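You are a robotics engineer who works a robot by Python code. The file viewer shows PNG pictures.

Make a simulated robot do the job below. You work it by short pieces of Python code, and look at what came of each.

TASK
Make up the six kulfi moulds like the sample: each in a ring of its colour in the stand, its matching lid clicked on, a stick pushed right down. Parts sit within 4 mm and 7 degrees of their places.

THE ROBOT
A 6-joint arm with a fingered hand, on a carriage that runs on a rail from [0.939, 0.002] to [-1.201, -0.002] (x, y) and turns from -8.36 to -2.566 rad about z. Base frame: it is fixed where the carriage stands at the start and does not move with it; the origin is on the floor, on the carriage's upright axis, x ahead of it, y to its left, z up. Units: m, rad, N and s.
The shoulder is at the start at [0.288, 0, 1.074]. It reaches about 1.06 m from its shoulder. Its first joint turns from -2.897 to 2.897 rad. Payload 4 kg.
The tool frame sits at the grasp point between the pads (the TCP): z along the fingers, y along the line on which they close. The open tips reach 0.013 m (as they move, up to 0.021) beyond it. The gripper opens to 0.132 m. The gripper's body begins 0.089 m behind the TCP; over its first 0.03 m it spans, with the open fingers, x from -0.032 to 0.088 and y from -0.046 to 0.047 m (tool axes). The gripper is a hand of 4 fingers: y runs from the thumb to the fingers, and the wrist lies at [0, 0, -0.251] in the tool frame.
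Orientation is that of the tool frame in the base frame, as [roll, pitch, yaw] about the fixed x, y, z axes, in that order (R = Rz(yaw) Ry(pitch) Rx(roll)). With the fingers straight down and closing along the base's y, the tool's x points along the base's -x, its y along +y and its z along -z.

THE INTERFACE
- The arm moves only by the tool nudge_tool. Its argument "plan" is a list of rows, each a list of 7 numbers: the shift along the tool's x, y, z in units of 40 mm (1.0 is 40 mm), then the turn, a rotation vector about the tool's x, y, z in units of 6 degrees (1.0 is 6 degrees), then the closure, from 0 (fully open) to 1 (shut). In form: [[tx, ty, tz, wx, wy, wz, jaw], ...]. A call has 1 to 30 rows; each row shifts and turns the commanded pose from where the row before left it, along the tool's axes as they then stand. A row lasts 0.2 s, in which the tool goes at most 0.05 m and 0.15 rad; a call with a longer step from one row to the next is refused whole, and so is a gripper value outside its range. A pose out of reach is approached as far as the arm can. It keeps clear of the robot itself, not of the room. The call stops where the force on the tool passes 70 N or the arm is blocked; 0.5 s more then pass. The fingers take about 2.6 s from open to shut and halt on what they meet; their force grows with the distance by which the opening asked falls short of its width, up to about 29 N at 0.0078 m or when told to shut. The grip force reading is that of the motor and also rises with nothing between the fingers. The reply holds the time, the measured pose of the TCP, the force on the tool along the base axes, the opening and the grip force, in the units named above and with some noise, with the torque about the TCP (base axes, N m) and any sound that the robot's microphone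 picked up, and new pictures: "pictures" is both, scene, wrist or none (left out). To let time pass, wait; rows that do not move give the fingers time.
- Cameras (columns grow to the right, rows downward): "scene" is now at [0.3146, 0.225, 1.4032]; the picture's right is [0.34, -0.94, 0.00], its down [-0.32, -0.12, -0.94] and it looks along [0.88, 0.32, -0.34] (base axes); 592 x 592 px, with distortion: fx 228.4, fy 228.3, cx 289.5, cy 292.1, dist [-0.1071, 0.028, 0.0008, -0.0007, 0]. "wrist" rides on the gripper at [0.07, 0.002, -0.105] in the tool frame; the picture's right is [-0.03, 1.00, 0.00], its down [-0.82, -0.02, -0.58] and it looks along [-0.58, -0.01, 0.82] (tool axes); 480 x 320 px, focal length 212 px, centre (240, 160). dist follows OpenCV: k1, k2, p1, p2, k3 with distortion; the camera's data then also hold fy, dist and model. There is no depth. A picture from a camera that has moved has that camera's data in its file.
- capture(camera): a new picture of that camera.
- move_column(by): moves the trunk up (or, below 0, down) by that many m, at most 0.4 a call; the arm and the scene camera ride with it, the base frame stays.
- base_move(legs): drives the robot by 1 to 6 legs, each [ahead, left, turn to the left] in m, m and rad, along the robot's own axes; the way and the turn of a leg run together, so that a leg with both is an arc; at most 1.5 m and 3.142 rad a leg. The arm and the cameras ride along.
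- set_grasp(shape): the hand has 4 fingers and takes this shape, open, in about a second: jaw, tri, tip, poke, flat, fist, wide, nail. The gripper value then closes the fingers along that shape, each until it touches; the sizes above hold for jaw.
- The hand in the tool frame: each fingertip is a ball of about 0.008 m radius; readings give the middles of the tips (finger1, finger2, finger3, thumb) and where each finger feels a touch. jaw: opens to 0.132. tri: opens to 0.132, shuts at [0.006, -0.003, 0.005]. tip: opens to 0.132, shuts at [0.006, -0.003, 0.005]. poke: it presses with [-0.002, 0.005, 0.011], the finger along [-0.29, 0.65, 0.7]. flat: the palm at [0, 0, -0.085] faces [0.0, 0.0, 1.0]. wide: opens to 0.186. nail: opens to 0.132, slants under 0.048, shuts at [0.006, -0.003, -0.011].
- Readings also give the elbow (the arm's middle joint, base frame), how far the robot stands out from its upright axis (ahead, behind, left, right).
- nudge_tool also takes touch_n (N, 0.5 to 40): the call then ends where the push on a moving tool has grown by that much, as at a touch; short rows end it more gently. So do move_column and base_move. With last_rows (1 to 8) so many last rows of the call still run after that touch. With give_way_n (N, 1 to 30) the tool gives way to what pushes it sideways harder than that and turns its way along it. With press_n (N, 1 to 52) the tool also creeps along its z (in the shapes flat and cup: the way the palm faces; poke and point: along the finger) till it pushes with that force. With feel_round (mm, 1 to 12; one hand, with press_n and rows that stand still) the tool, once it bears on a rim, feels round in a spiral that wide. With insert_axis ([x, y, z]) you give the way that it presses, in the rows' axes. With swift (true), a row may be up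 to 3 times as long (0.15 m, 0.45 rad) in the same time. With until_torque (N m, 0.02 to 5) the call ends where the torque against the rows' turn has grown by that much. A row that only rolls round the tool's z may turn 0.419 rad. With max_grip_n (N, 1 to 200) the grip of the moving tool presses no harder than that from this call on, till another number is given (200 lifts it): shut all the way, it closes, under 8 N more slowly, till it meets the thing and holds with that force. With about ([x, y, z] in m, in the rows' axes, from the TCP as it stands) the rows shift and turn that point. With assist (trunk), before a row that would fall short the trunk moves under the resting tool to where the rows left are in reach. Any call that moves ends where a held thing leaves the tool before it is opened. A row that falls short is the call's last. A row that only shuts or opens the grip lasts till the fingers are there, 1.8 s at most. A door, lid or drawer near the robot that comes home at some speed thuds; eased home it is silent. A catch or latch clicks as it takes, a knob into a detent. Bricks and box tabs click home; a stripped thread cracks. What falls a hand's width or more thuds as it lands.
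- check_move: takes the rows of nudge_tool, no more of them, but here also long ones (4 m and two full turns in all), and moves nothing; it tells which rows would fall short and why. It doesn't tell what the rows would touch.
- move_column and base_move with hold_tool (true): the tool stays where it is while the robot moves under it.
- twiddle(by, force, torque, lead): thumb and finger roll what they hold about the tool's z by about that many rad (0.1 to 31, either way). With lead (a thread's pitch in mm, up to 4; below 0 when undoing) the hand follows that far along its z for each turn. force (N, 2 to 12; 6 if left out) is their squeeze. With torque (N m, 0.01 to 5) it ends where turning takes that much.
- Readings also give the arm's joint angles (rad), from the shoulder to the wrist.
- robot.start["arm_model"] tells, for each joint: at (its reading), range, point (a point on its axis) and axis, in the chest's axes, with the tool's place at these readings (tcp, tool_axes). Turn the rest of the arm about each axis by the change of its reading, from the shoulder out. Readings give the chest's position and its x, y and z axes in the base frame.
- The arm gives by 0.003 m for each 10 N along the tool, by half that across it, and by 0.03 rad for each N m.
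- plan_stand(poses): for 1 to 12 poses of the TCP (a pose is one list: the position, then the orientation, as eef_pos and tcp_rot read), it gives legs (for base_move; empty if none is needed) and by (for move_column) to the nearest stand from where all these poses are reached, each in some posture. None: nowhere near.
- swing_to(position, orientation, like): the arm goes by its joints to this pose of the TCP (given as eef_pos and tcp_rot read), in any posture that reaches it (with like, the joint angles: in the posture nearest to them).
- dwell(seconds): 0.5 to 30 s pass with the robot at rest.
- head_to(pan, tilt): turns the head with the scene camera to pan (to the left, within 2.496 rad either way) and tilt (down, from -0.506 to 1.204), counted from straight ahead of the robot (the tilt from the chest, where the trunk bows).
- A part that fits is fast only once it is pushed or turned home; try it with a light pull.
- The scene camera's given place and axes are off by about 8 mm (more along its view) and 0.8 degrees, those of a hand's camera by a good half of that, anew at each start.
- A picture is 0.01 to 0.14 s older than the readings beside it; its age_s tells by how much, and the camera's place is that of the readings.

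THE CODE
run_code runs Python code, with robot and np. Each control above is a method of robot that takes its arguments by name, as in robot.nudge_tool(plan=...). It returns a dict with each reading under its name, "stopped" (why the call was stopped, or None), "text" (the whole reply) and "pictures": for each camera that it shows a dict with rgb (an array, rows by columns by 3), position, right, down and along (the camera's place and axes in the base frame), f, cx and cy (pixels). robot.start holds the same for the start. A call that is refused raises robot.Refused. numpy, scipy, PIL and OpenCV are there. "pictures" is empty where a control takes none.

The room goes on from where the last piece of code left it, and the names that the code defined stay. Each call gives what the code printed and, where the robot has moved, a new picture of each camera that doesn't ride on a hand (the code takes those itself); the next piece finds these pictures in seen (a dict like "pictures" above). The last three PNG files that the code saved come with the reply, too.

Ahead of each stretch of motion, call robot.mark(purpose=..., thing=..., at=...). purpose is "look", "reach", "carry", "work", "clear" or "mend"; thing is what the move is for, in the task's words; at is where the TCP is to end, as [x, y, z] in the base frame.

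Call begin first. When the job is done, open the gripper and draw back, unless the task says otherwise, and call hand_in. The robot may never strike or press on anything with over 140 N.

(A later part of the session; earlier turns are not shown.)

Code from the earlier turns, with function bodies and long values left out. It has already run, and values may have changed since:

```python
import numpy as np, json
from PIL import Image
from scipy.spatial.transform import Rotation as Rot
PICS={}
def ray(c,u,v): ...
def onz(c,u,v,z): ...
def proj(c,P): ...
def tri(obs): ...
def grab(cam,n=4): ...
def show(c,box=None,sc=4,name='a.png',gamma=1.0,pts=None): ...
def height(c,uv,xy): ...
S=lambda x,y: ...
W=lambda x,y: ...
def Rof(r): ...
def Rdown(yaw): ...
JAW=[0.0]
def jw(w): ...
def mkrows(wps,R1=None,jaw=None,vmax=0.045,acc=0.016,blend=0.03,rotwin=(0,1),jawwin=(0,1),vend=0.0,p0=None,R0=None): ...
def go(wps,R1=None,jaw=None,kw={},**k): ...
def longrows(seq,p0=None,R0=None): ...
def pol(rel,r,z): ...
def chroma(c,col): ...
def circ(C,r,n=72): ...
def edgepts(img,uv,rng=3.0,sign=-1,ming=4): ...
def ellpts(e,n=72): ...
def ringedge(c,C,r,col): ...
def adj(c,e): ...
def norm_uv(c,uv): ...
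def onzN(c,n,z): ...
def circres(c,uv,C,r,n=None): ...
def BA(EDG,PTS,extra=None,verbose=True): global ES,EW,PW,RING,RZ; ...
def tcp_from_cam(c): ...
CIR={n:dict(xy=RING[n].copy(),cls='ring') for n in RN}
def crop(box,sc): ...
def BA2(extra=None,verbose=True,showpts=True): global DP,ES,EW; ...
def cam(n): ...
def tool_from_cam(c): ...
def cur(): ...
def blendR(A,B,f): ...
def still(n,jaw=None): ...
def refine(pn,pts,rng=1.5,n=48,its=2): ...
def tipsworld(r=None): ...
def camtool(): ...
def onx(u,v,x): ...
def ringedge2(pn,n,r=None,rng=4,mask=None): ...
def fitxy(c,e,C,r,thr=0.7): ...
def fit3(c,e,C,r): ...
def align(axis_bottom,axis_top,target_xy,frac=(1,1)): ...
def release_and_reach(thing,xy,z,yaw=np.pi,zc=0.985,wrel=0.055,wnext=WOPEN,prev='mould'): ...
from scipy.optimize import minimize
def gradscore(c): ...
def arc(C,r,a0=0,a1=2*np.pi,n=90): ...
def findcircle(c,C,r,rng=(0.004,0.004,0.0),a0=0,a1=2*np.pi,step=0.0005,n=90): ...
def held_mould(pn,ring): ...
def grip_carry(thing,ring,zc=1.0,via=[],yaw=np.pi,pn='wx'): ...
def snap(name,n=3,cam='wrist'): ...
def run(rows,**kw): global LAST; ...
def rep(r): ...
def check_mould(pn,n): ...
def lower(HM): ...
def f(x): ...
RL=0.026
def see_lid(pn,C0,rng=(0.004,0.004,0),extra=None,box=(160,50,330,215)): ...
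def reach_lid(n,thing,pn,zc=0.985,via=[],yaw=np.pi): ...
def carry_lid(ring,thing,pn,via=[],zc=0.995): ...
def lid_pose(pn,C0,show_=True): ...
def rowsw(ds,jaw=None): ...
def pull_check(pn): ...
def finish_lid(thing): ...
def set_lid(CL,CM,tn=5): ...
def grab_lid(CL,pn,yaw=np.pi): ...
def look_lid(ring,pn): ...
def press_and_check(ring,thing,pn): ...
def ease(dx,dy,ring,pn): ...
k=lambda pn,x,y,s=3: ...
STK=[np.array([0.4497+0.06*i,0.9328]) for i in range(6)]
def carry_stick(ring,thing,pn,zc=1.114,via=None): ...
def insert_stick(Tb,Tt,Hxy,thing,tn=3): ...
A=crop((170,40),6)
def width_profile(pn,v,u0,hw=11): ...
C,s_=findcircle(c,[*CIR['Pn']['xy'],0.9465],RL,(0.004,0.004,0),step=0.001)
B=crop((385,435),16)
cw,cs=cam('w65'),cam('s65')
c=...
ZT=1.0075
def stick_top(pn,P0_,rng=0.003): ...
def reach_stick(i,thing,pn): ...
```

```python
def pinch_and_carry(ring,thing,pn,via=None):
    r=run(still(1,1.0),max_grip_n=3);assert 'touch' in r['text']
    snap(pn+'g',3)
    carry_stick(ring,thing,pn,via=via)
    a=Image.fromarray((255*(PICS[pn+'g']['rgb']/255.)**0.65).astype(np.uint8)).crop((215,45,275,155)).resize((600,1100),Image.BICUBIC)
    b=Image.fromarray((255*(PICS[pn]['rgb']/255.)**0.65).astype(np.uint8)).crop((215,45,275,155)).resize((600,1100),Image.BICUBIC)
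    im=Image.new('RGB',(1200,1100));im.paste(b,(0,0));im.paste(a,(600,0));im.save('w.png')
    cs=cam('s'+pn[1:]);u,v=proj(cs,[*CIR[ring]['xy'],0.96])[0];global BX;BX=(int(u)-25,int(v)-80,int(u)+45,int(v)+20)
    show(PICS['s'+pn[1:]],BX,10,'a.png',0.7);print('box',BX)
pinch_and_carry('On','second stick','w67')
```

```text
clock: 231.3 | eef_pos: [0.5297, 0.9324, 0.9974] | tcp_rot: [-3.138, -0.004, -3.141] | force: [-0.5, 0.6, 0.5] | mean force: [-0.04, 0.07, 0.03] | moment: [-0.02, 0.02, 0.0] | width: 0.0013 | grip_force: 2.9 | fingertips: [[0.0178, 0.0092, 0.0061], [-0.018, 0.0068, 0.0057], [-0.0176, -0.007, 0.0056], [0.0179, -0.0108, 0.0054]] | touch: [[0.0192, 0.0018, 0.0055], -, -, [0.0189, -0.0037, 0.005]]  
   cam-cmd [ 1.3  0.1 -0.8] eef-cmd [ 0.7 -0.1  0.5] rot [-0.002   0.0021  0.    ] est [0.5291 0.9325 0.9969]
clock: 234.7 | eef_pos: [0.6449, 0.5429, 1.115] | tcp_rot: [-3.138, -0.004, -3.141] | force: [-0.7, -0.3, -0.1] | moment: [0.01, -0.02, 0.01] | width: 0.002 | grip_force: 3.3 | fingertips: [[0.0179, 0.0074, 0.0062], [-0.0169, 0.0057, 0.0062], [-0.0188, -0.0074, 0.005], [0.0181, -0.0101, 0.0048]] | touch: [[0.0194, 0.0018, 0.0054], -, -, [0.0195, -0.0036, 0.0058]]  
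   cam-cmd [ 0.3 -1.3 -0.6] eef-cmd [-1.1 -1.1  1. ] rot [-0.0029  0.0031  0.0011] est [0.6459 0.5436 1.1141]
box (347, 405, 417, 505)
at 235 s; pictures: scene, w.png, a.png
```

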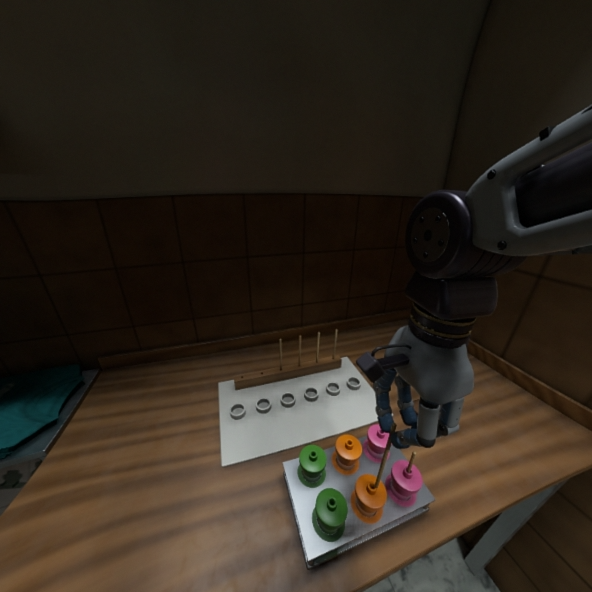

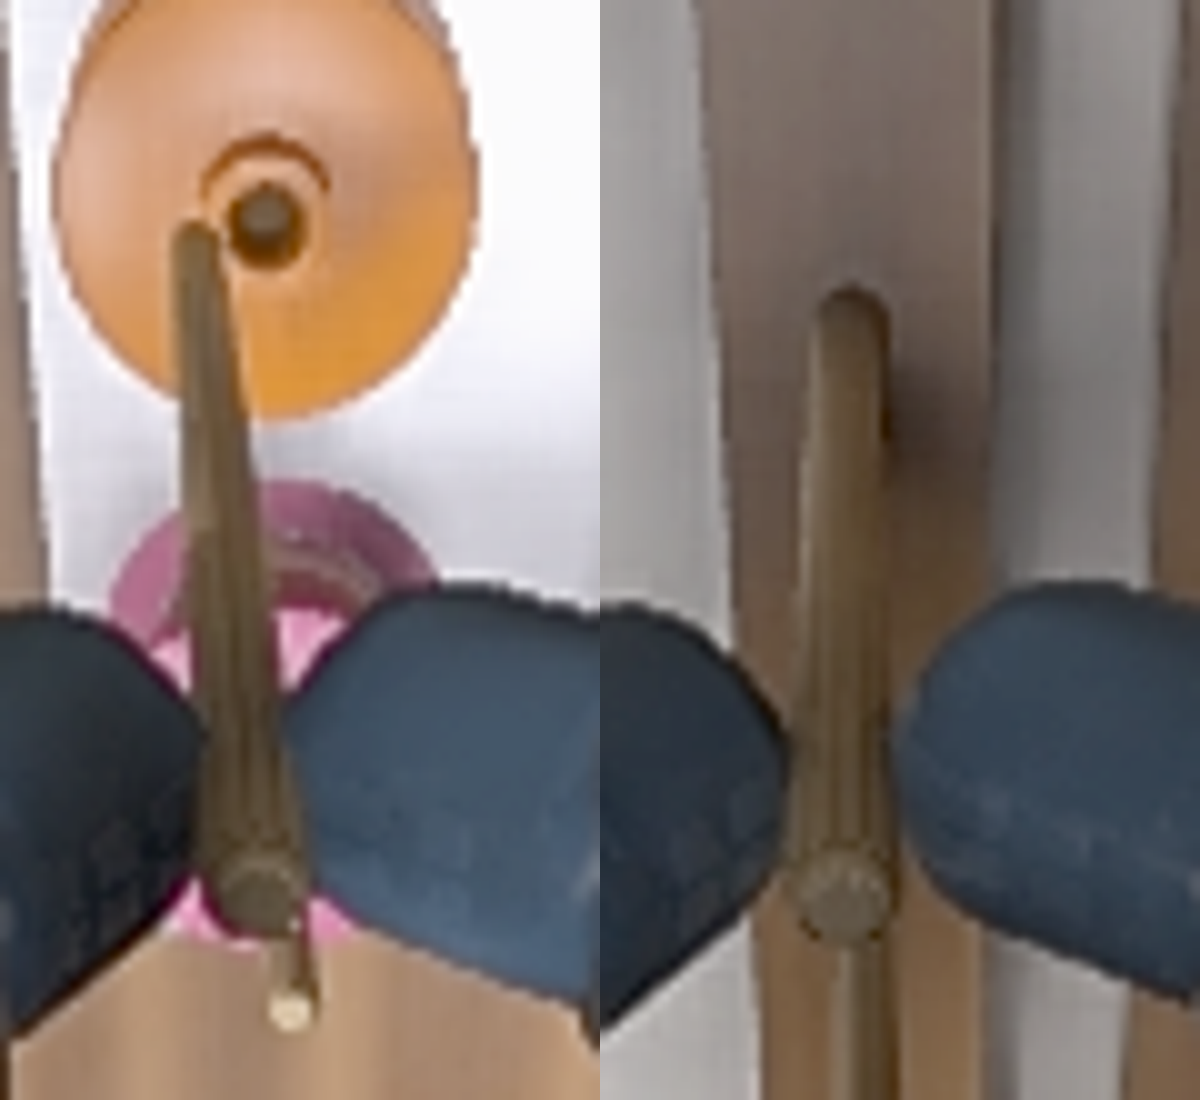

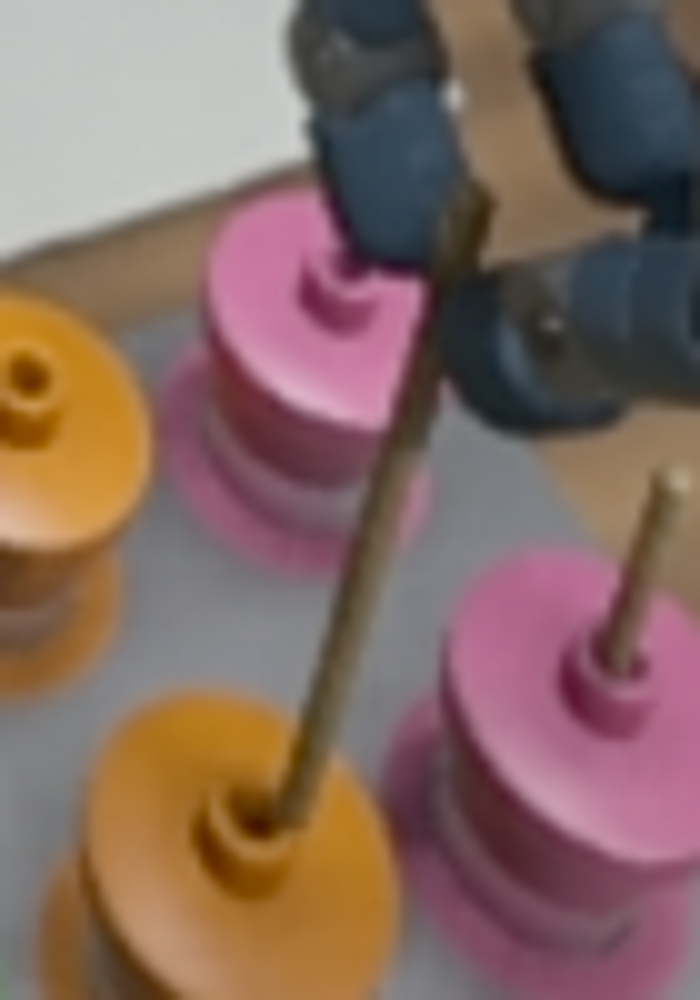

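```python
def measure_stick(pn,ring,wend,whole,wtop,send,shole,stop=None):
    A=crop((215,45),10);B=crop(BX[:2],10);cw,cs=cam(pn),cam('s'+pn[1:]);p,R=cur()
    Hh,e=tri([(cw,*A(*whole)),(cs,*B(*shole))]);print('hole tri',Hh,e)
    H=onz(cw,*A(*whole),0.9598)
    C,s_=findcircle(cw,[*CIR[ring]['xy'],0.9465],RL,(0.004,0.004,0),step=0.001);print('hole',H,'lid',C,round(s_,1))
    Tb,e=tri([(cw,*A(*wend)),(cs,*B(*send))]);print('end tri',Tb,e,'in tool',R.T@(Tb-p))
    o,d=ray(cw,*A(*wtop));o=R.T@(o-p);d=R.T@d;q=o+d*(0.0188-o[0])/d[0];Tt=p+R@q
    Tb2=onz(cw,*A(*wend),Tt[2]-0.1485);print('top',Tt,q,'end by length',Tb2,'lean',np.degrees((Tt-Tb2)[:2]/0.1485))
    return Tb2,Tt,H
Tb,Tt,H=measure_stick('w67','On',(197,243),(266,226),(255,892),(290,818),(250,810))
print('stick1 top',tri([(cam('w67'),*crop((215,45),10)(291,1011)),(cam('s67'),*crop(BX[:2],10)(675,482)),(cam('w65'),*crop((170,40),6)(428,567))]))
```

```text
hole tri [0.6276 0.5454 0.9573] [array([ 0. , -0.1]), array([0.1, 0. ])]
hole [0.6272 0.5454 0.9598] lid [0.6265 0.5457 0.9465] 10.9
end tri [0.6265 0.5376 0.9722] [array([-0.1,  0.2]), array([-0.1, -0. ])] in tool [ 0.0192 -0.0058  0.1419]
top [0.6271 0.5432 1.1216] [ 0.0188 -0.0003 -0.0075] end by length [0.6261 0.5378 0.9731] lean [0.3742 2.1088]
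stick1 top (array([0.7001, 0.5462, 1.0116]), [array([ 0. , -0.2]), array([ 0.2, -0.1]), array([ 0.1, -0.1])])
at 235 s; pictures: none, as the robot has not moved
```

```python
def insert_stick(Tb,Tt,Hxy,thing,tn=2):
    p,R=cur();d=(Tt-Tb)/np.linalg.norm(Tt-Tb)
    Q=Rot.from_rotvec(np.cross(d,[0,0,1])).as_matrix();b=p+Q@(Tb-p)
    xy=p[:2]+np.array(Hxy)-b[:2];zend=p[2]-(b[2]-0.856)
    robot.mark(purpose='work',thing=thing,at=[*xy,zend+0.006])
    rows=mkrows([[*xy,p[2]-0.005]],Q@R,vmax=0.005,acc=0.005)
    n=int(np.ceil((p[2]-0.005-zend)/0.005));st=(p[2]-0.005-zend)/n
    rows+=[[*(float(v) for v in (Q@R).T@[0,0,-st]/0.04),0,0,0,JAW[0]]]*n
    r=run(rows,touch_n=tn);z=Tt[2]-p[2]+cur()[0][2];print('end z',b[2]-p[2]+cur()[0][2],'top z',z);return z
def view_stick(pn,ring):
    snap(pn,3);c=cam(pn)
    C,s_=findcircle(c,[*CIR[ring]['xy'],0.9465],RL,(0.004,0.004,0),0.5*np.pi-0.2,1.5*np.pi+0.2,step=0.001);print('lid',C,round(s_,1))
    show(PICS[pn],(170,40,320,200),6,'w.png',0.7,proj(c,[[C[0]-0.0003,C[1],z] for z in np.arange(0.9598,1.0125,0.0052)]));return C
z=insert_stick(np.array([0.6259,0.5378,0.9745]),np.array([0.6261,0.5432,1.1235]),[0.627,0.5455],'second stick')
view_stick('w68','On')
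```

```text
clock: 240.5 | eef_pos: [0.6446, 0.5461, 1.0035] | tcp_rot: [3.108, 0.001, -3.141] | force: [-0.3, 0.0, 0.1] | moment: [-0.03, 0.01, -0.02] | width: 0.0026 | grip_force: 2.6 | fingertips: [[0.0179, 0.0074, 0.0062], [-0.0169, 0.0057, 0.0062], [-0.0188, -0.0074, 0.005], [0.0181, -0.0092, 0.0038]] | touch: [[0.0214, 0.0017, 0.0049], -, -, [0.0203, -0.0035, 0.0046]] | STOPPED: stopped in row 26: the force on the tool changed by as much as was asked
   cam-cmd [-1.1 -0.2  0.3] eef-cmd [-2.2 -0.1 -0.3] rot [-0.0005 -0.0005  0.0001] est [0.6462 0.5461 1.0038]
end z 0.864034283743718 top z 1.0131776084971589
lid [0.6265 0.5449 0.9465] 10.7
at 240 s; pictures: scene, w.png
```

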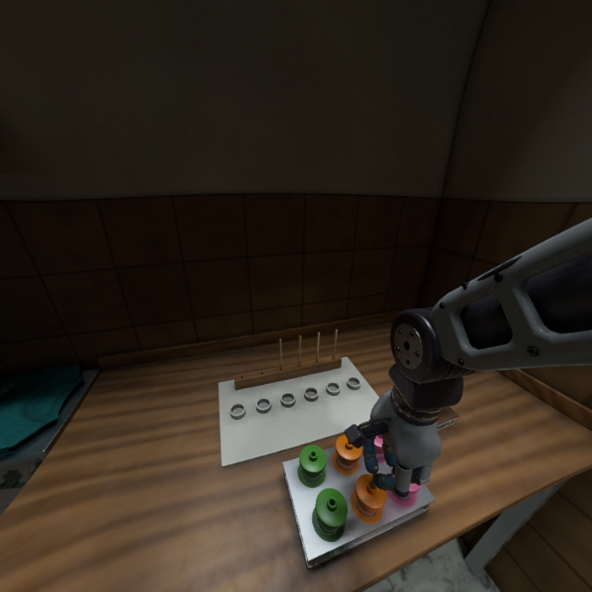

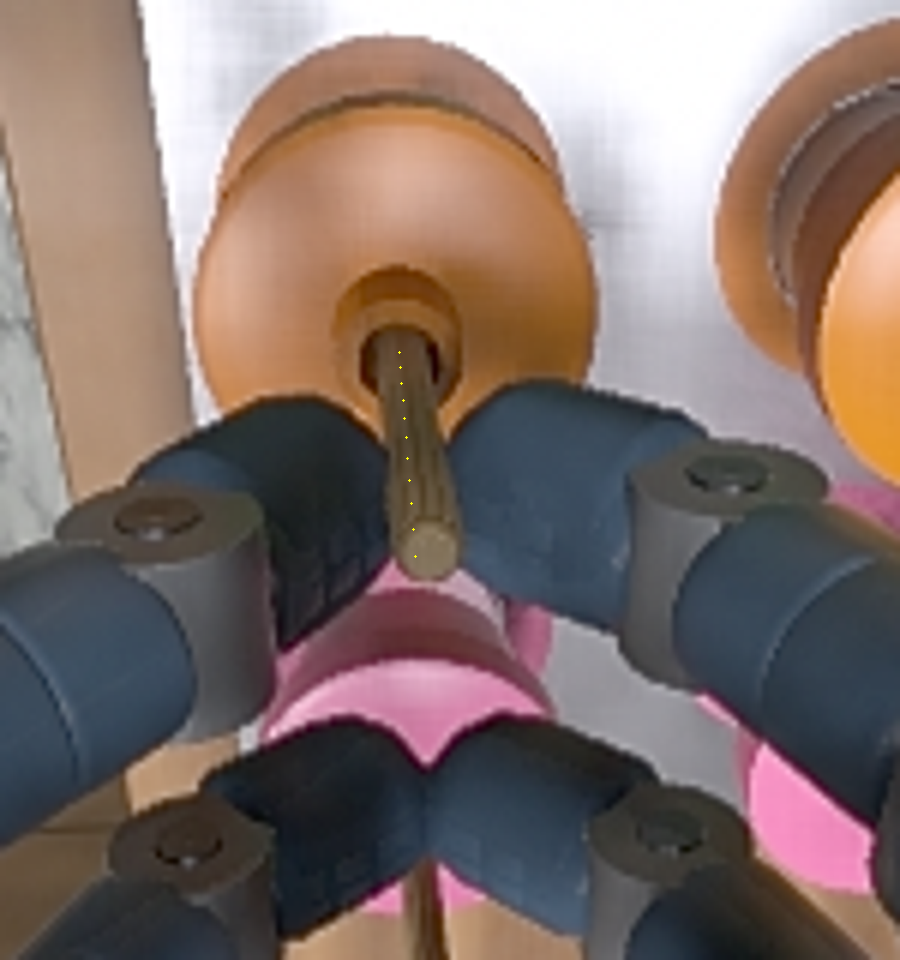

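```python
def let_go(thing,pn,ring):
    p,R=cur();robot.mark(purpose='clear',thing=thing,at=[p[0],p[1],1.042])
    run(still(1,jw(0.022)));view_stick(pn,ring);Image.open('w.png').save('b.png')
def reach_stick(i,thing,pn):
    xy=STK[i]+[0.0176,0.0003];robot.mark(purpose='reach',thing=thing,at=[*xy,0.997]);p,R=cur()
    rows=mkrows([[p[0],p[1],1.044],[*xy,1.042],[*xy,0.997]],Rdown(np.pi),jw(0.022),blend=0.018,acc=0.013,rotwin=(0.15,0.8))
    t=robot.check_move(plan=rows)['text'].split('\n')[0];assert t.startswith('every'),t
    run(rows);snap(pn,4);P,q=stick_top(pn,np.r_[STK[i],ZT]);p,R=cur();print('top',P,'in tool',R.T@(P-p))
    show(PICS[pn],(205,65,280,160),10,'w.png',0.6,q);return P
let_go('second stick','w69','On')
P=reach_stick(2,'third stick','w70')
```

```text
clock: 241.9 | eef_pos: [0.6446, 0.5461, 1.0035] | tcp_rot: [3.108, -0.001, 3.141] | force: [-0.2, 0.2, -0.7] | mean force: [-0.21, -0.18, -0.09] | moment: [-0.04, -0.01, 0.01] | width: 0.0222 | grip_force: 0.0 | fingertips: [[0.0181, 0.0185, 0.0053], [-0.0182, 0.0188, 0.0039], [-0.0182, -0.0191, 0.0045], [0.0176, -0.0189, 0.0062]]  
   cam-cmd [-0.5 -0.2  0.4] eef-cmd [-1.6 -0.  -0.3] rot [-0.0003  0.0007 -0.0005] est [0.6461 0.5461 1.0038]
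lid [0.6264 0.5448 0.9465] 10.5
clock: 245.1 | eef_pos: [0.5874, 0.9325, 0.9973] | tcp_rot: [3.141, 0.002, 3.141] | force: [-1.1, 1.0, 0.8] | moment: [0.04, 0.0, -0.01] | width: 0.0218 | grip_force: 0.1 | fingertips: [[0.0181, 0.0185, 0.0053], [-0.0182, 0.0188, 0.0039], [-0.0182, -0.0191, 0.0045], [0.0176, -0.0189, 0.0062]]  
   cam-cmd [ 0.2 -0.2  0.1] eef-cmd [ 0.1 -0.6  0.3] rot [ 0.0016 -0.0017 -0.0002] est [0.5874 0.933  0.9971]
top [0.5698 0.9325 1.0075] in tool [ 0.0176 -0.0005 -0.0104]
at 245 s; pictures: scene, b.png, w.png
```

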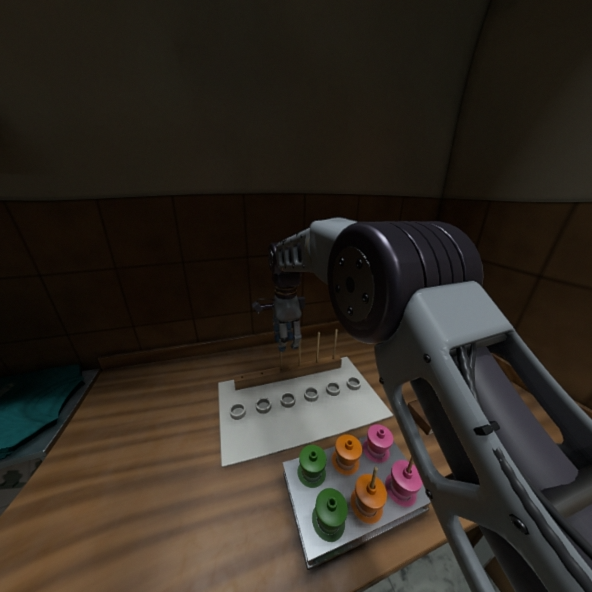

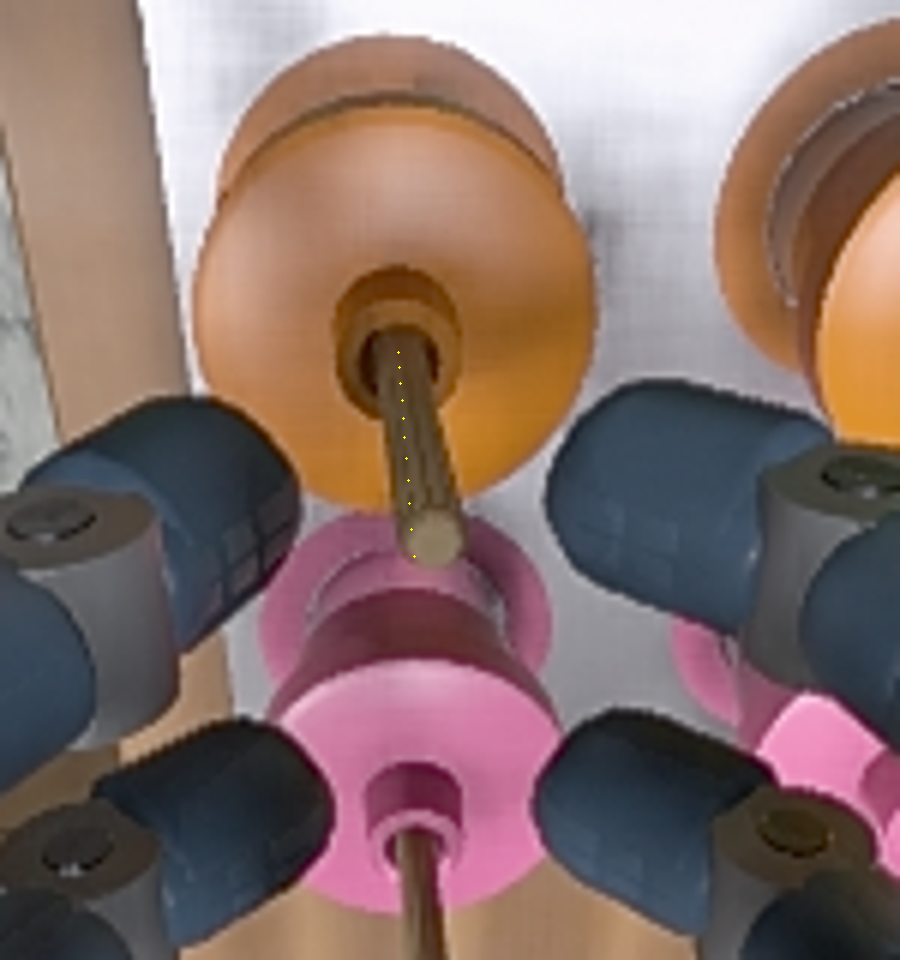

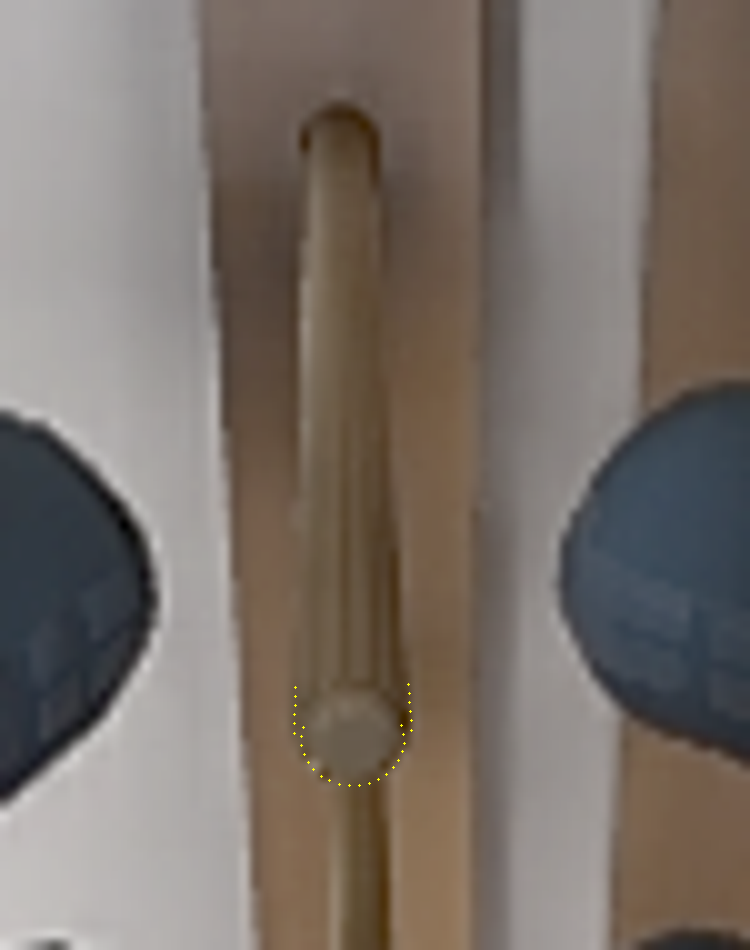

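```python
def pinch_and_carry(P,ring,thing,pn,via=None):
    p,R=cur();d=R.T@(P-p);dx=float(d[0]-0.0184)
    rows=([[dx/0.04,0,0,0,0,0,JAW[0]]] if abs(dx)>0.0003 else [])+still(1,1.0)
    r=run(rows,max_grip_n=3);assert 'touch' in r['text']
    snap(pn+'g',3)
    carry_stick(ring,thing,pn,via=via)
    a=Image.fromarray((255*(PICS[pn+'g']['rgb']/255.)**0.65).astype(np.uint8)).crop((215,45,275,155)).resize((600,1100),Image.BICUBIC)
    b=Image.fromarray((255*(PICS[pn]['rgb']/255.)**0.65).astype(np.uint8)).crop((215,45,275,155)).resize((600,1100),Image.BICUBIC)
    im=Image.new('RGB',(1200,1100));im.paste(b,(0,0));im.paste(a,(600,0));im.save('w.png')
    cs=cam('s'+pn[1:]);u,v=proj(cs,[*CIR[ring]['xy'],0.96])[0];global BX;BX=(int(u)-25,int(v)-80,int(u)+45,int(v)+20)
    show(PICS['s'+pn[1:]],BX,10,'a.png',0.7);print('box',BX)
pinch_and_carry(P,'Gn','third stick','w71')
```

```text
clock: 246.8 | eef_pos: [0.5888, 0.9334, 0.9952] | tcp_rot: [3.139, 0.0, 3.141] | force: [-0.1, 0.1, 0.7] | moment: [0.01, 0.02, -0.02] | width: 0.0 | grip_force: 3.1 | fingertips: [[0.0181, 0.0111, 0.0057], [-0.0178, 0.0066, 0.0053], [-0.0175, -0.0066, 0.0051], [0.0193, -0.0075, 0.0045]] | touch: [[0.018, 0.0056, 0.0037], -, -, [0.0181, -0.0012, 0.0055]]  
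   cam-cmd [-0.2  0.1  0.8] eef-cmd [ 0.6  0.4 -1.9] rot [ 0.0024  0.0003 -0.0008] est [0.5883 0.9331 0.9969]
clock: 250.3 | eef_pos: [0.5703, 0.5451, 1.1158] | tcp_rot: [3.139, 0.002, 3.141] | force: [-0.2, 0.9, -0.2] | moment: [0.02, 0.01, -0.01] | width: 0.0 | grip_force: 2.7 | fingertips: [[0.018, 0.0103, 0.006], [-0.0172, 0.0074, 0.0048], [-0.0182, -0.0076, 0.0047], [0.0179, -0.0068, 0.0061]] | touch: [[0.0184, 0.0049, 0.0058], -, -, [0.0173, -0.0014, 0.0057]]  
   cam-cmd [ 1.1  0.9 -1.1] eef-cmd [-0.7  1.   1.8] rot [ 0.0024 -0.0012 -0.0001] est [0.5711 0.5445 1.1141]
box (306, 421, 376, 521)
at 250 s; pictures: scene, w.png, a.png
```

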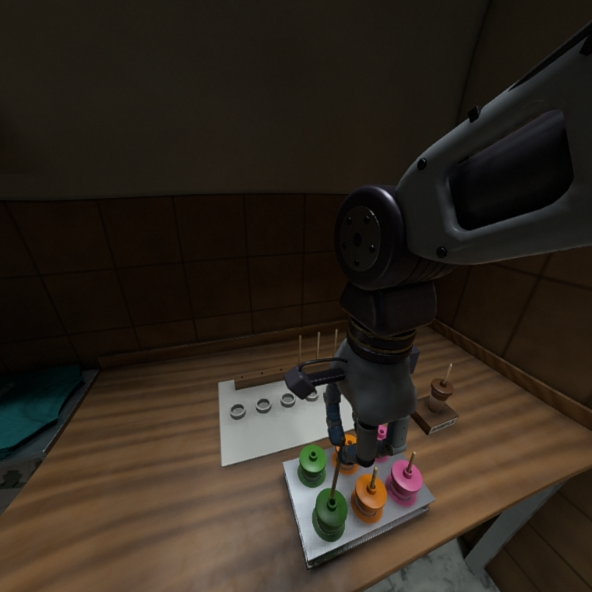

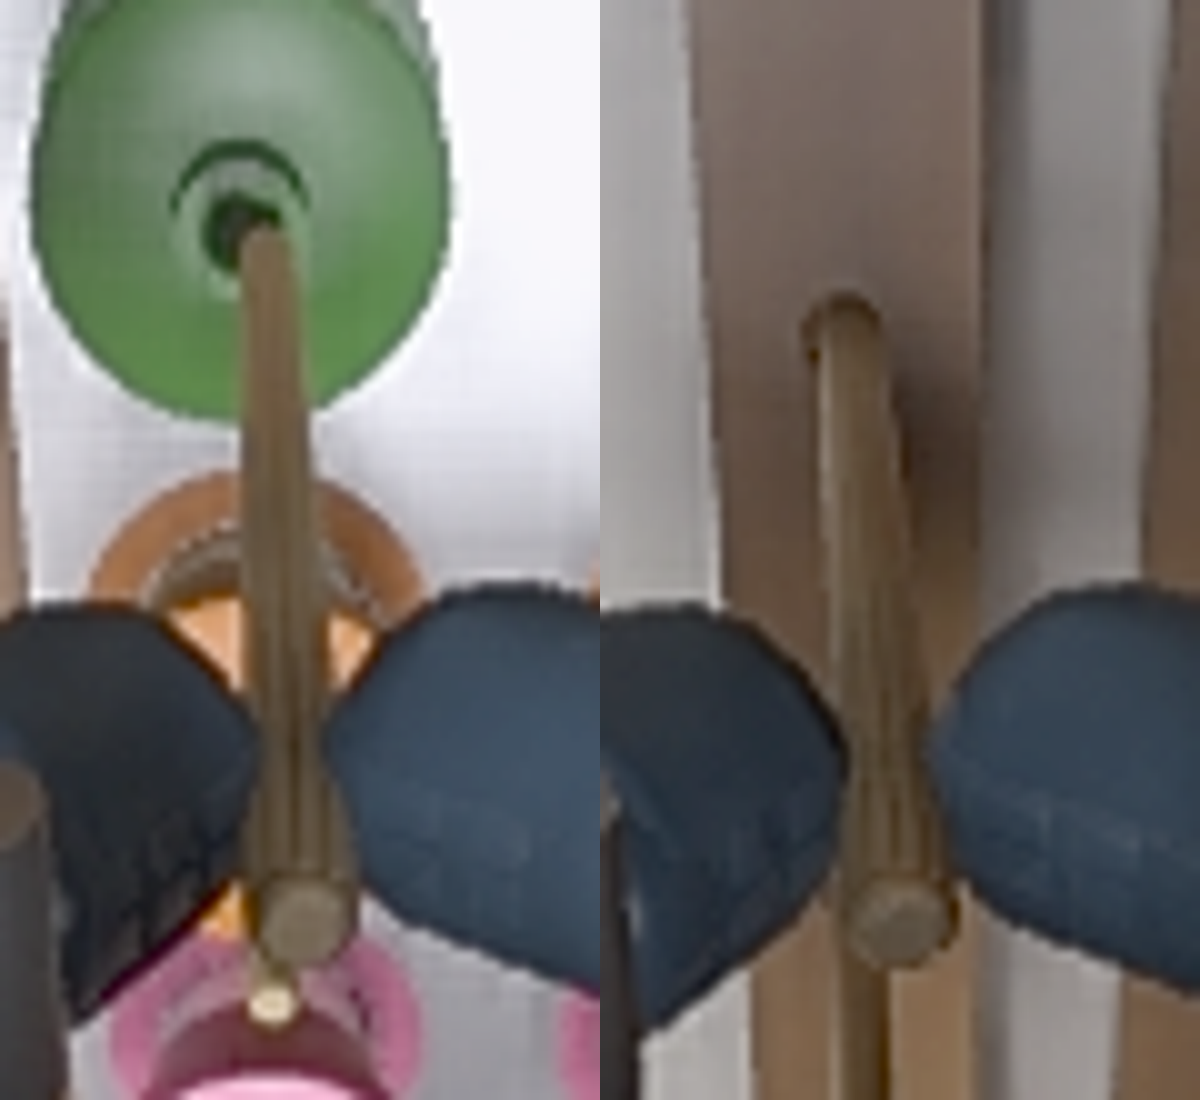

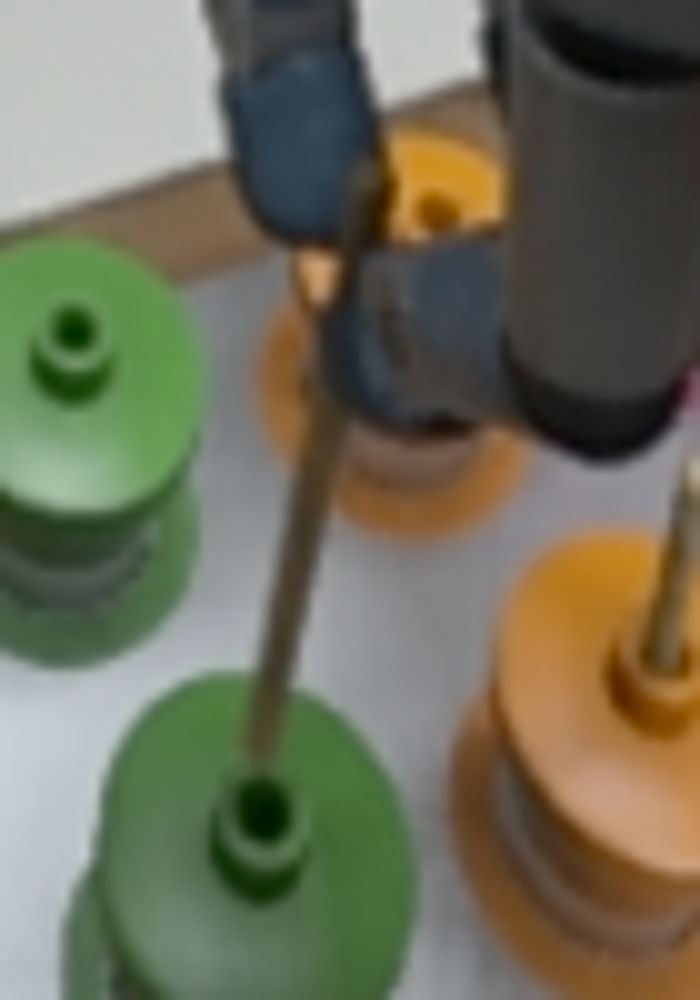

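```python
def measure_stick(pn,ring,wend,whole,wtop,send,shole,xp=0.0183):
    A=crop((215,45),10);B=crop(BX[:2],10);cw,cs=cam(pn),cam('s'+pn[1:]);p,R=cur()
    Hh,e=tri([(cw,*A(*whole)),(cs,*B(*shole))]);print('hole tri',Hh,e)
    H=onz(cw,*A(*whole),0.9598)
    C,s_=findcircle(cw,[*CIR[ring]['xy'],0.9465],RL,(0.004,0.004,0),step=0.001);print('hole',H,'lid',C,round(s_,1))
    Tb,e=tri([(cw,*A(*wend)),(cs,*B(*send))]);print('end tri',Tb,e,'in tool',R.T@(Tb-p))
    o,d=ray(cw,*A(*wtop));o=R.T@(o-p);d=R.T@d;q=o+d*(xp-o[0])/d[0];Tt=p+R@q
    Tb2=onz(cw,*A(*wend),Tt[2]-0.149);print('top',Tt,q,'end by length',Tb2,'lean',np.degrees((Tt-Tb2)[:2]/0.149))
    return Tb2,Tt,(0.7*H+0.3*C)[:2]
Tb,Tt,H=measure_stick('w71','Gn',(267,249),(241,232),(306,922),(261,752),(263,810));print(H)
```

```text
hole tri [0.5526 0.5438 0.9625] [array([ 0., -0.]), array([ 0., -0.])]
hole [0.5532 0.5437 0.9598] lid [0.5527 0.5433 0.9465] 10.6
end tri [0.5519 0.5465 0.9758] [array([-0. ,  0.2]), array([-0.1,  0. ])] in tool [0.0192 0.0019 0.1383]
top [0.5528 0.5467 1.124 ] [ 0.0183  0.0022 -0.0099] end by length [0.5519 0.5465 0.975 ] lean [0.3213 0.0618]
[0.5531 0.5436]
at 250 s; pictures: none, as the robot has not moved
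```

```python
z=insert_stick(Tb,Tt,H,'third stick')
view_stick('w72','Gn')
```

```text
clock: 256.0 | eef_pos: [0.5706, 0.5416, 1.0025] | tcp_rot: [-3.141, 0.008, -3.141] | force: [0.4, 0.1, -0.8] | moment: [0.0, 0.0, 0.02] | width: 0.0009 | grip_force: 3.1 | fingertips: [[0.018, 0.0103, 0.006], [-0.0172, 0.0074, 0.0048], [-0.0182, -0.0076, 0.0047], [0.0181, -0.006, 0.0041]] | touch: [[0.016, 0.0064, 0.0056], -, -, [0.0162, 0.0, 0.0037]] | STOPPED: stopped in row 26: the force on the tool changed by as much as was asked
   cam-cmd [-0.1  0.3  0.2] eef-cmd [-0.8  0.2 -0.2] rot [-0.0024 -0.0026 -0.    ] est [0.5712 0.5415 1.0027]
end z 0.8635334171411877 top z 1.0126362414080565
lid [0.5555 0.5448 0.9465] 8.6
at 256 s; pictures: scene, w.png
```

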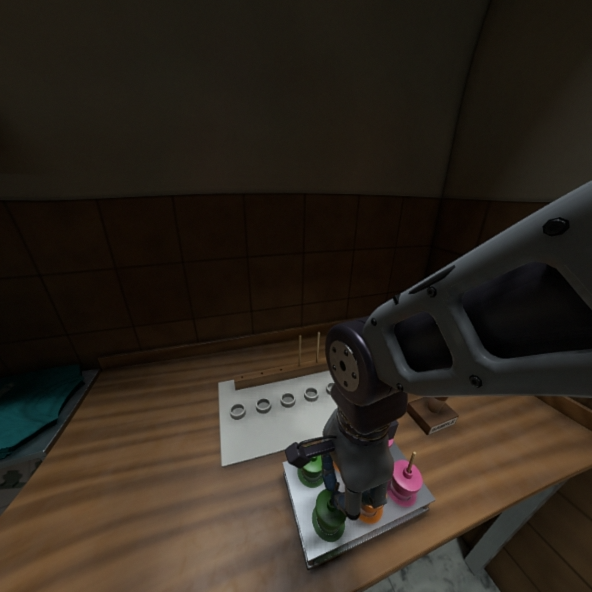

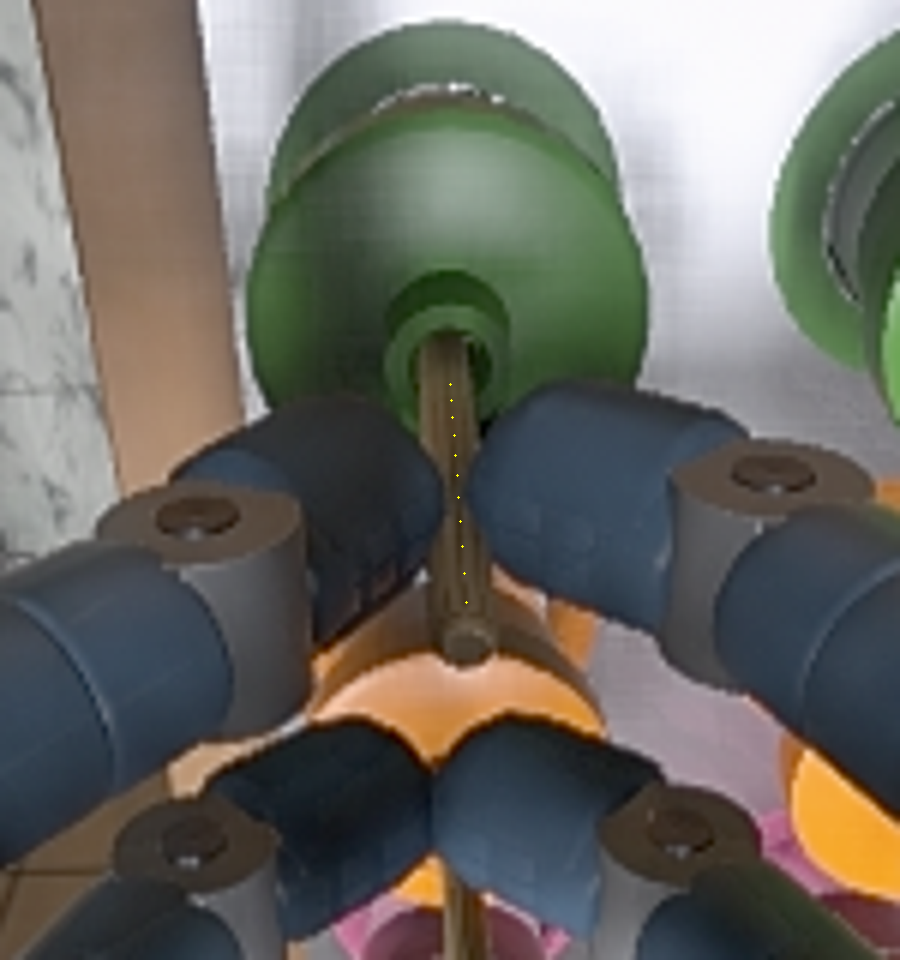

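```python
let_go('third stick','w73','Gn')
snap('s73',4,'scene');u,v=proj(cam('s73'),[*CIR['Gn']['xy'],0.96])[0];BX=(int(u)-25,int(v)-45,int(u)+35,int(v)+25);print(BX)
show(PICS['s73'],BX,14,'a.png',0.6)
```

```text
clock: 257.4 | eef_pos: [0.5706, 0.5417, 1.0026] | tcp_rot: [-3.141, 0.008, -3.141] | force: [0.4, -0.2, -0.7] | mean force: [0.06, -0.06, 0.02] | moment: [-0.02, -0.01, -0.03] | width: 0.0207 | grip_force: 0.1 | fingertips: [[0.0178, 0.0194, 0.0062], [-0.0191, 0.0186, 0.0056], [-0.0182, -0.0191, 0.005], [0.0179, -0.0189, 0.0051]]  
   cam-cmd [0.  0.2 0.3] eef-cmd [-0.6  0.2 -0.1] rot [-0.0015 -0.0017 -0.    ] est [0.5712 0.5415 1.0027]
lid [0.5534 0.5449 0.9465] 9.1
(306, 456, 366, 526)
at 257 s; pictures: scene, w.png, b.png, a.png
```

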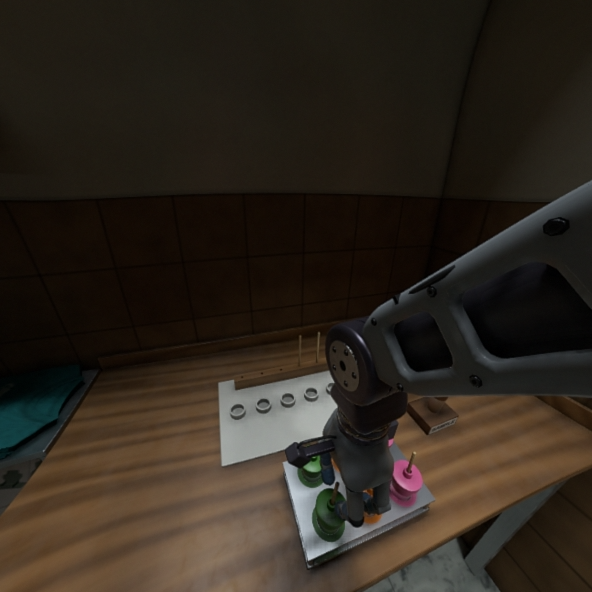

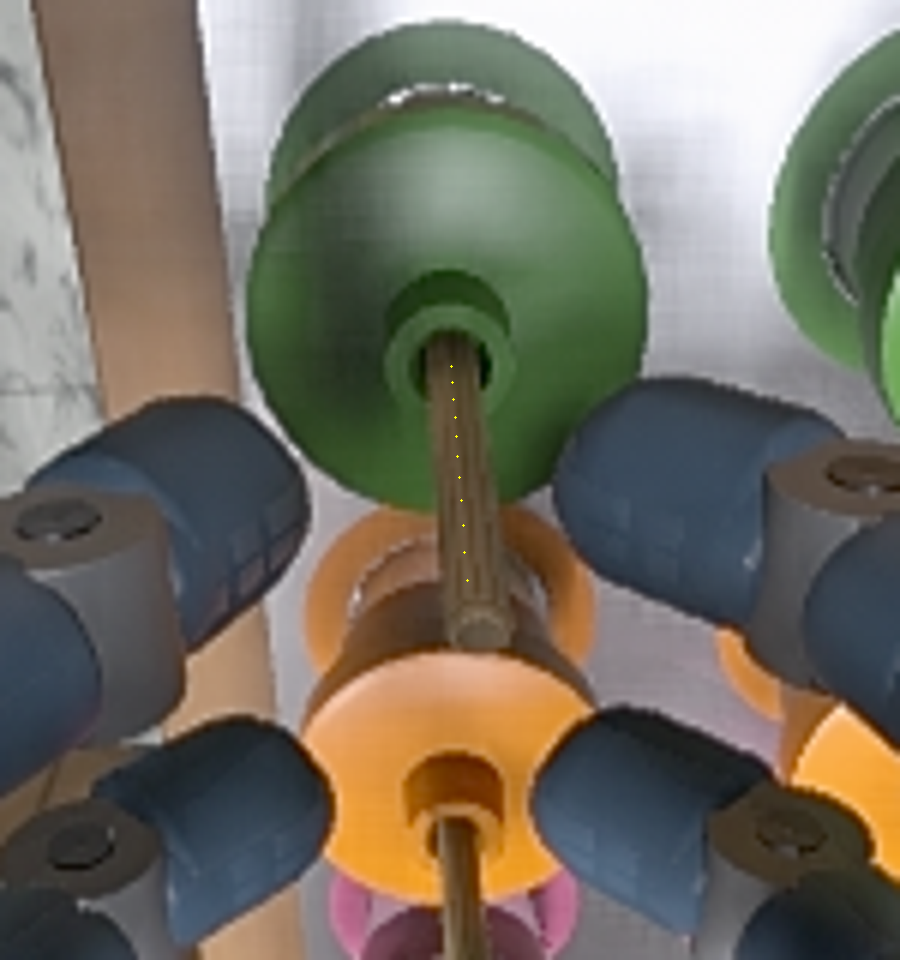

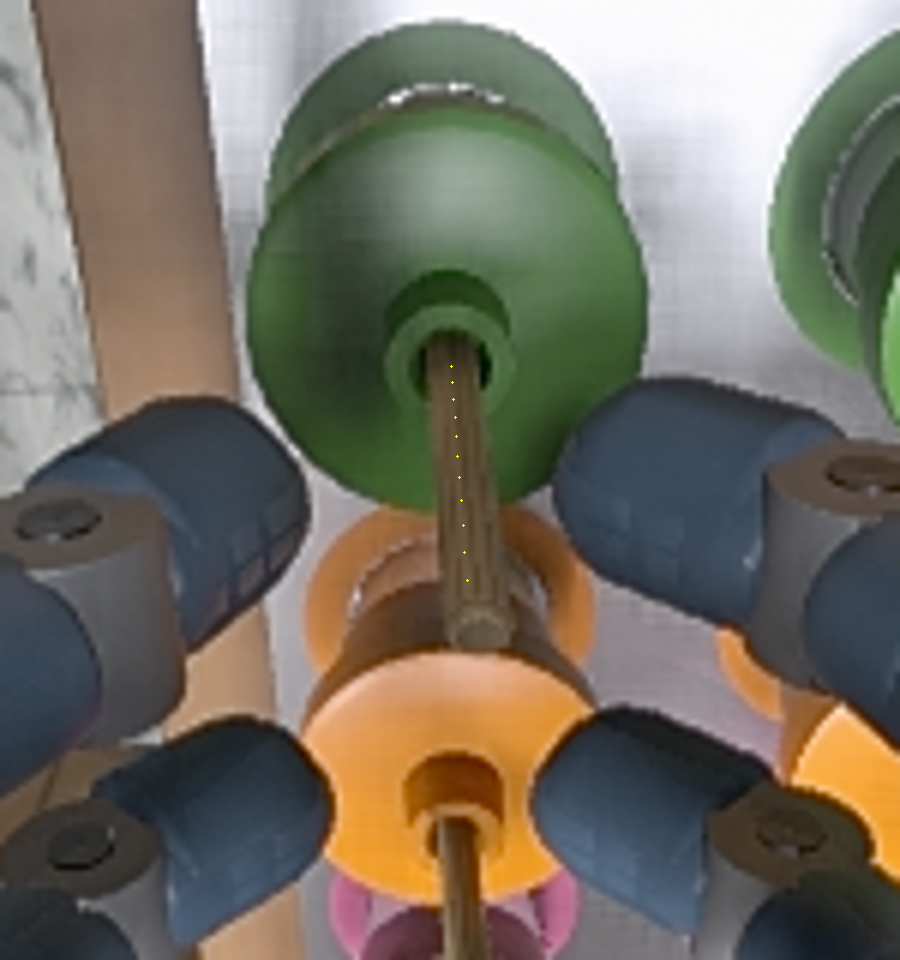

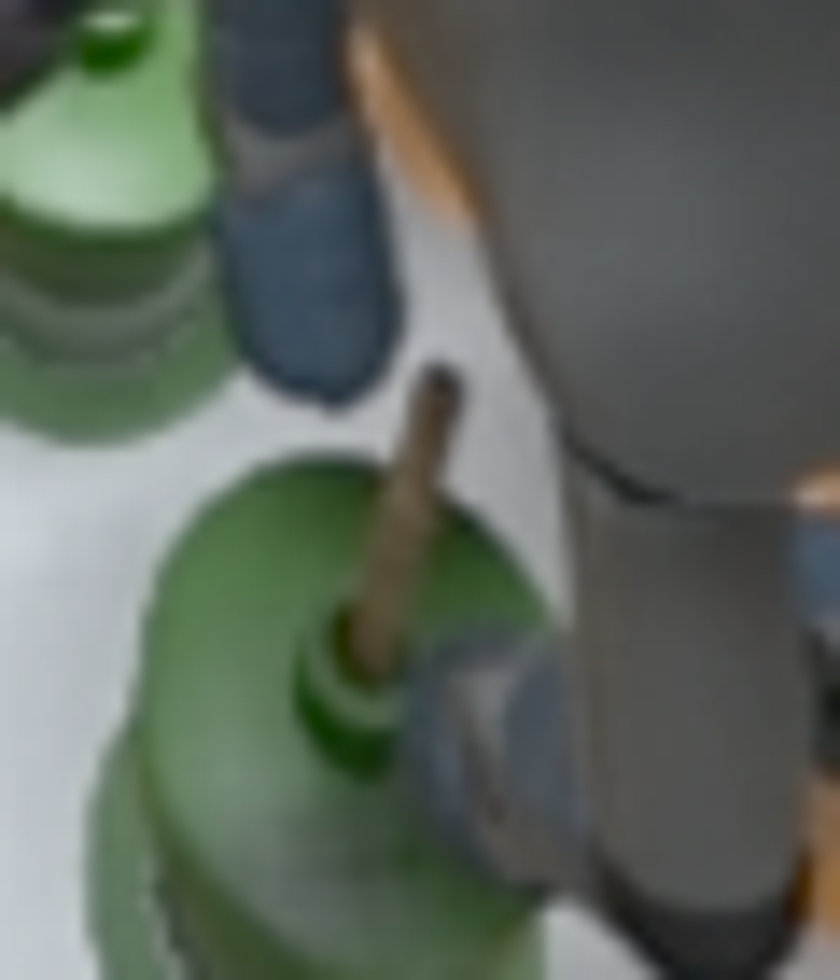

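```python
A=crop((170,40),6);B=crop(BX[:2],14);cw,cs=cam('w73'),cam('s73')
print('top',tri([(cw,*A(482,627)),(cs,*B(437,388))]))
print('boss',tri([(cw,*A(450,365)),(cs,*B(368,664))]),onz(cw,*A(450,365),0.9598))
for z in (1.009,1.0115,1.014):print(onz(cw,*A(482,627),z))
print([(v,width_profile('w73',v,u,9)) for v,u in ((105,245.5),(112,246),(118,247),(136,249),(140,249.5))])
```

```text
top (array([0.556 , 0.5459, 1.0141]), [array([-0.4, -0.4]), array([ 0.1, -0.2])])
boss (array([0.5542, 0.5447, 0.9549]), [array([-0.2, -0.6]), array([ 0.2, -0.2])]) [0.5528 0.5448 0.9598]
[0.5593 0.5463 1.009 ]
[0.5578 0.5462 1.0115]
[0.5563 0.5461 1.014 ]
[(105, (np.float64(9.29), np.float64(245.44))), (112, (np.float64(5.93), np.float64(246.5))), (118, (np.float64(9.75), np.float64(246.39))), (136, (np.float64(14.74), np.float64(249.93))), (140, (np.float64(10.87), np.float64(248.86)))]
at 257 s; pictures: none, as the robot has not moved
```

```python
def upright(top,boss,thing,pn,ring):
    top=np.array(top);boss=np.array(boss);off=(top-boss)[:2];b=boss+np.r_[0.0014*off/np.linalg.norm(off),0]
    d=(top-b)/np.linalg.norm(top-b);Q=Rot.from_rotvec(np.cross([0,0,1],d)).as_matrix()
    G=b+d*(0.998-b[2])/d[2];R1=Q@Rdown(np.pi);tgt=G-R1@[0.0183,0.0004,0.005]
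    robot.mark(purpose='mend',thing=thing,at=list(tgt))
    r=run(mkrows([tgt],R1,None,vmax=0.004,acc=0.004)+still(1,1.0),max_grip_n=3)
    t=r['touch'];print(t);g=(np.array(t[0])+np.array(t[3]))/2;g[2]=0.005
    p,R=cur();G0=p+R@g;R2=Q.T@R;G1=np.array([boss[0],boss[1],G0[2]+0.0025]);p1=G1-R2@g
    rows=mkrows([p+[0,0,0.002],p1],R2,vmax=0.003,acc=0.004,blend=0.001,rotwin=(0.25,1))
    rows+=[[*(float(v) for v in R2.T@[0,0,-0.001]/0.04),0,0,0,1.0]]*7
    r=run(rows,touch_n=1.8);p,R=cur();print('pinch z',G0[2],(p+R@g)[2])
    let_go(thing,pn,ring)
upright([0.5572,0.5461,1.012],[0.5528,0.5448,0.9598],'third stick','w74','Gn')
```

```text
clock: 259.6 | eef_pos: [0.5747, 0.5461, 1.003] | tcp_rot: [-3.129, -0.056, 3.14] | force: [-0.5, -0.2, -0.5] | moment: [0.0, 0.02, 0.02] | width: 0.0003 | grip_force: 2.6 | fingertips: [[0.0178, 0.0089, 0.0049], [-0.0179, 0.0075, 0.0047], [-0.0175, -0.0053, 0.0057], [0.0192, -0.0092, 0.0053]] | touch: [[0.0184, 0.003, 0.0035], -, -, [0.0193, -0.0031, 0.006]]  
   cam-cmd [ 0.5  1.2 -0.1] eef-cmd [-0.2  0.6  1.1] rot [ 0.0054 -0.0025 -0.0008] est [0.575  0.5458 1.0021]
[[0.0184, 0.003, 0.0035], None, None, [0.0193, -0.0031, 0.006]]
clock: 261.9 | eef_pos: [0.5728, 0.5443, 1.0034] | tcp_rot: [3.138, 0.001, -3.14] | force: [-0.4, 0.4, 0.9] | moment: [0.0, 0.01, 0.0] | width: 0.0003 | grip_force: 2.6 | fingertips: [[0.0179, 0.0093, 0.0058], [-0.0179, 0.0075, 0.0047], [-0.0179, -0.0058, 0.0048], [0.0192, -0.0092, 0.0053]] | touch: [[0.0181, 0.0036, 0.0061], -, -, [0.0185, -0.0032, 0.0062]] | STOPPED: stopped in row 9: the force on the tool changed by as much as was asked
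   cam-cmd [ 0.1 -1.3 -1.2] eef-cmd [ 1.2 -0.5  1.2] rot [ 0.0017 -0.001   0.0011] est [0.5719 0.5445 1.0022]
pinch z 0.9981999511949106 0.9972178155984354
clock: 263.2 | eef_pos: [0.5728, 0.5443, 1.0031] | tcp_rot: [3.138, 0.002, -3.14] | force: [0.4, 0.4, 0.3] | mean force: [0.0, -0.18, 0.46] | moment: [0.0, 0.0, -0.01] | width: 0.0225 | grip_force: 0.1 | fingertips: [[0.0186, 0.0191, 0.0049], [-0.0185, 0.018, 0.0049], [-0.0183, -0.0168, 0.0042], [0.0183, -0.0189, 0.0048]]  
   cam-cmd [-0.1 -1.  -1.5] eef-cmd [ 0.9 -0.2  0.9] rot [ 0.0011 -0.0015  0.0007] est [0.5719 0.5444 1.0022]
lid [0.5527 0.5453 0.9465] 8.9
at 263 s; pictures: scene, w.png, b.png
```

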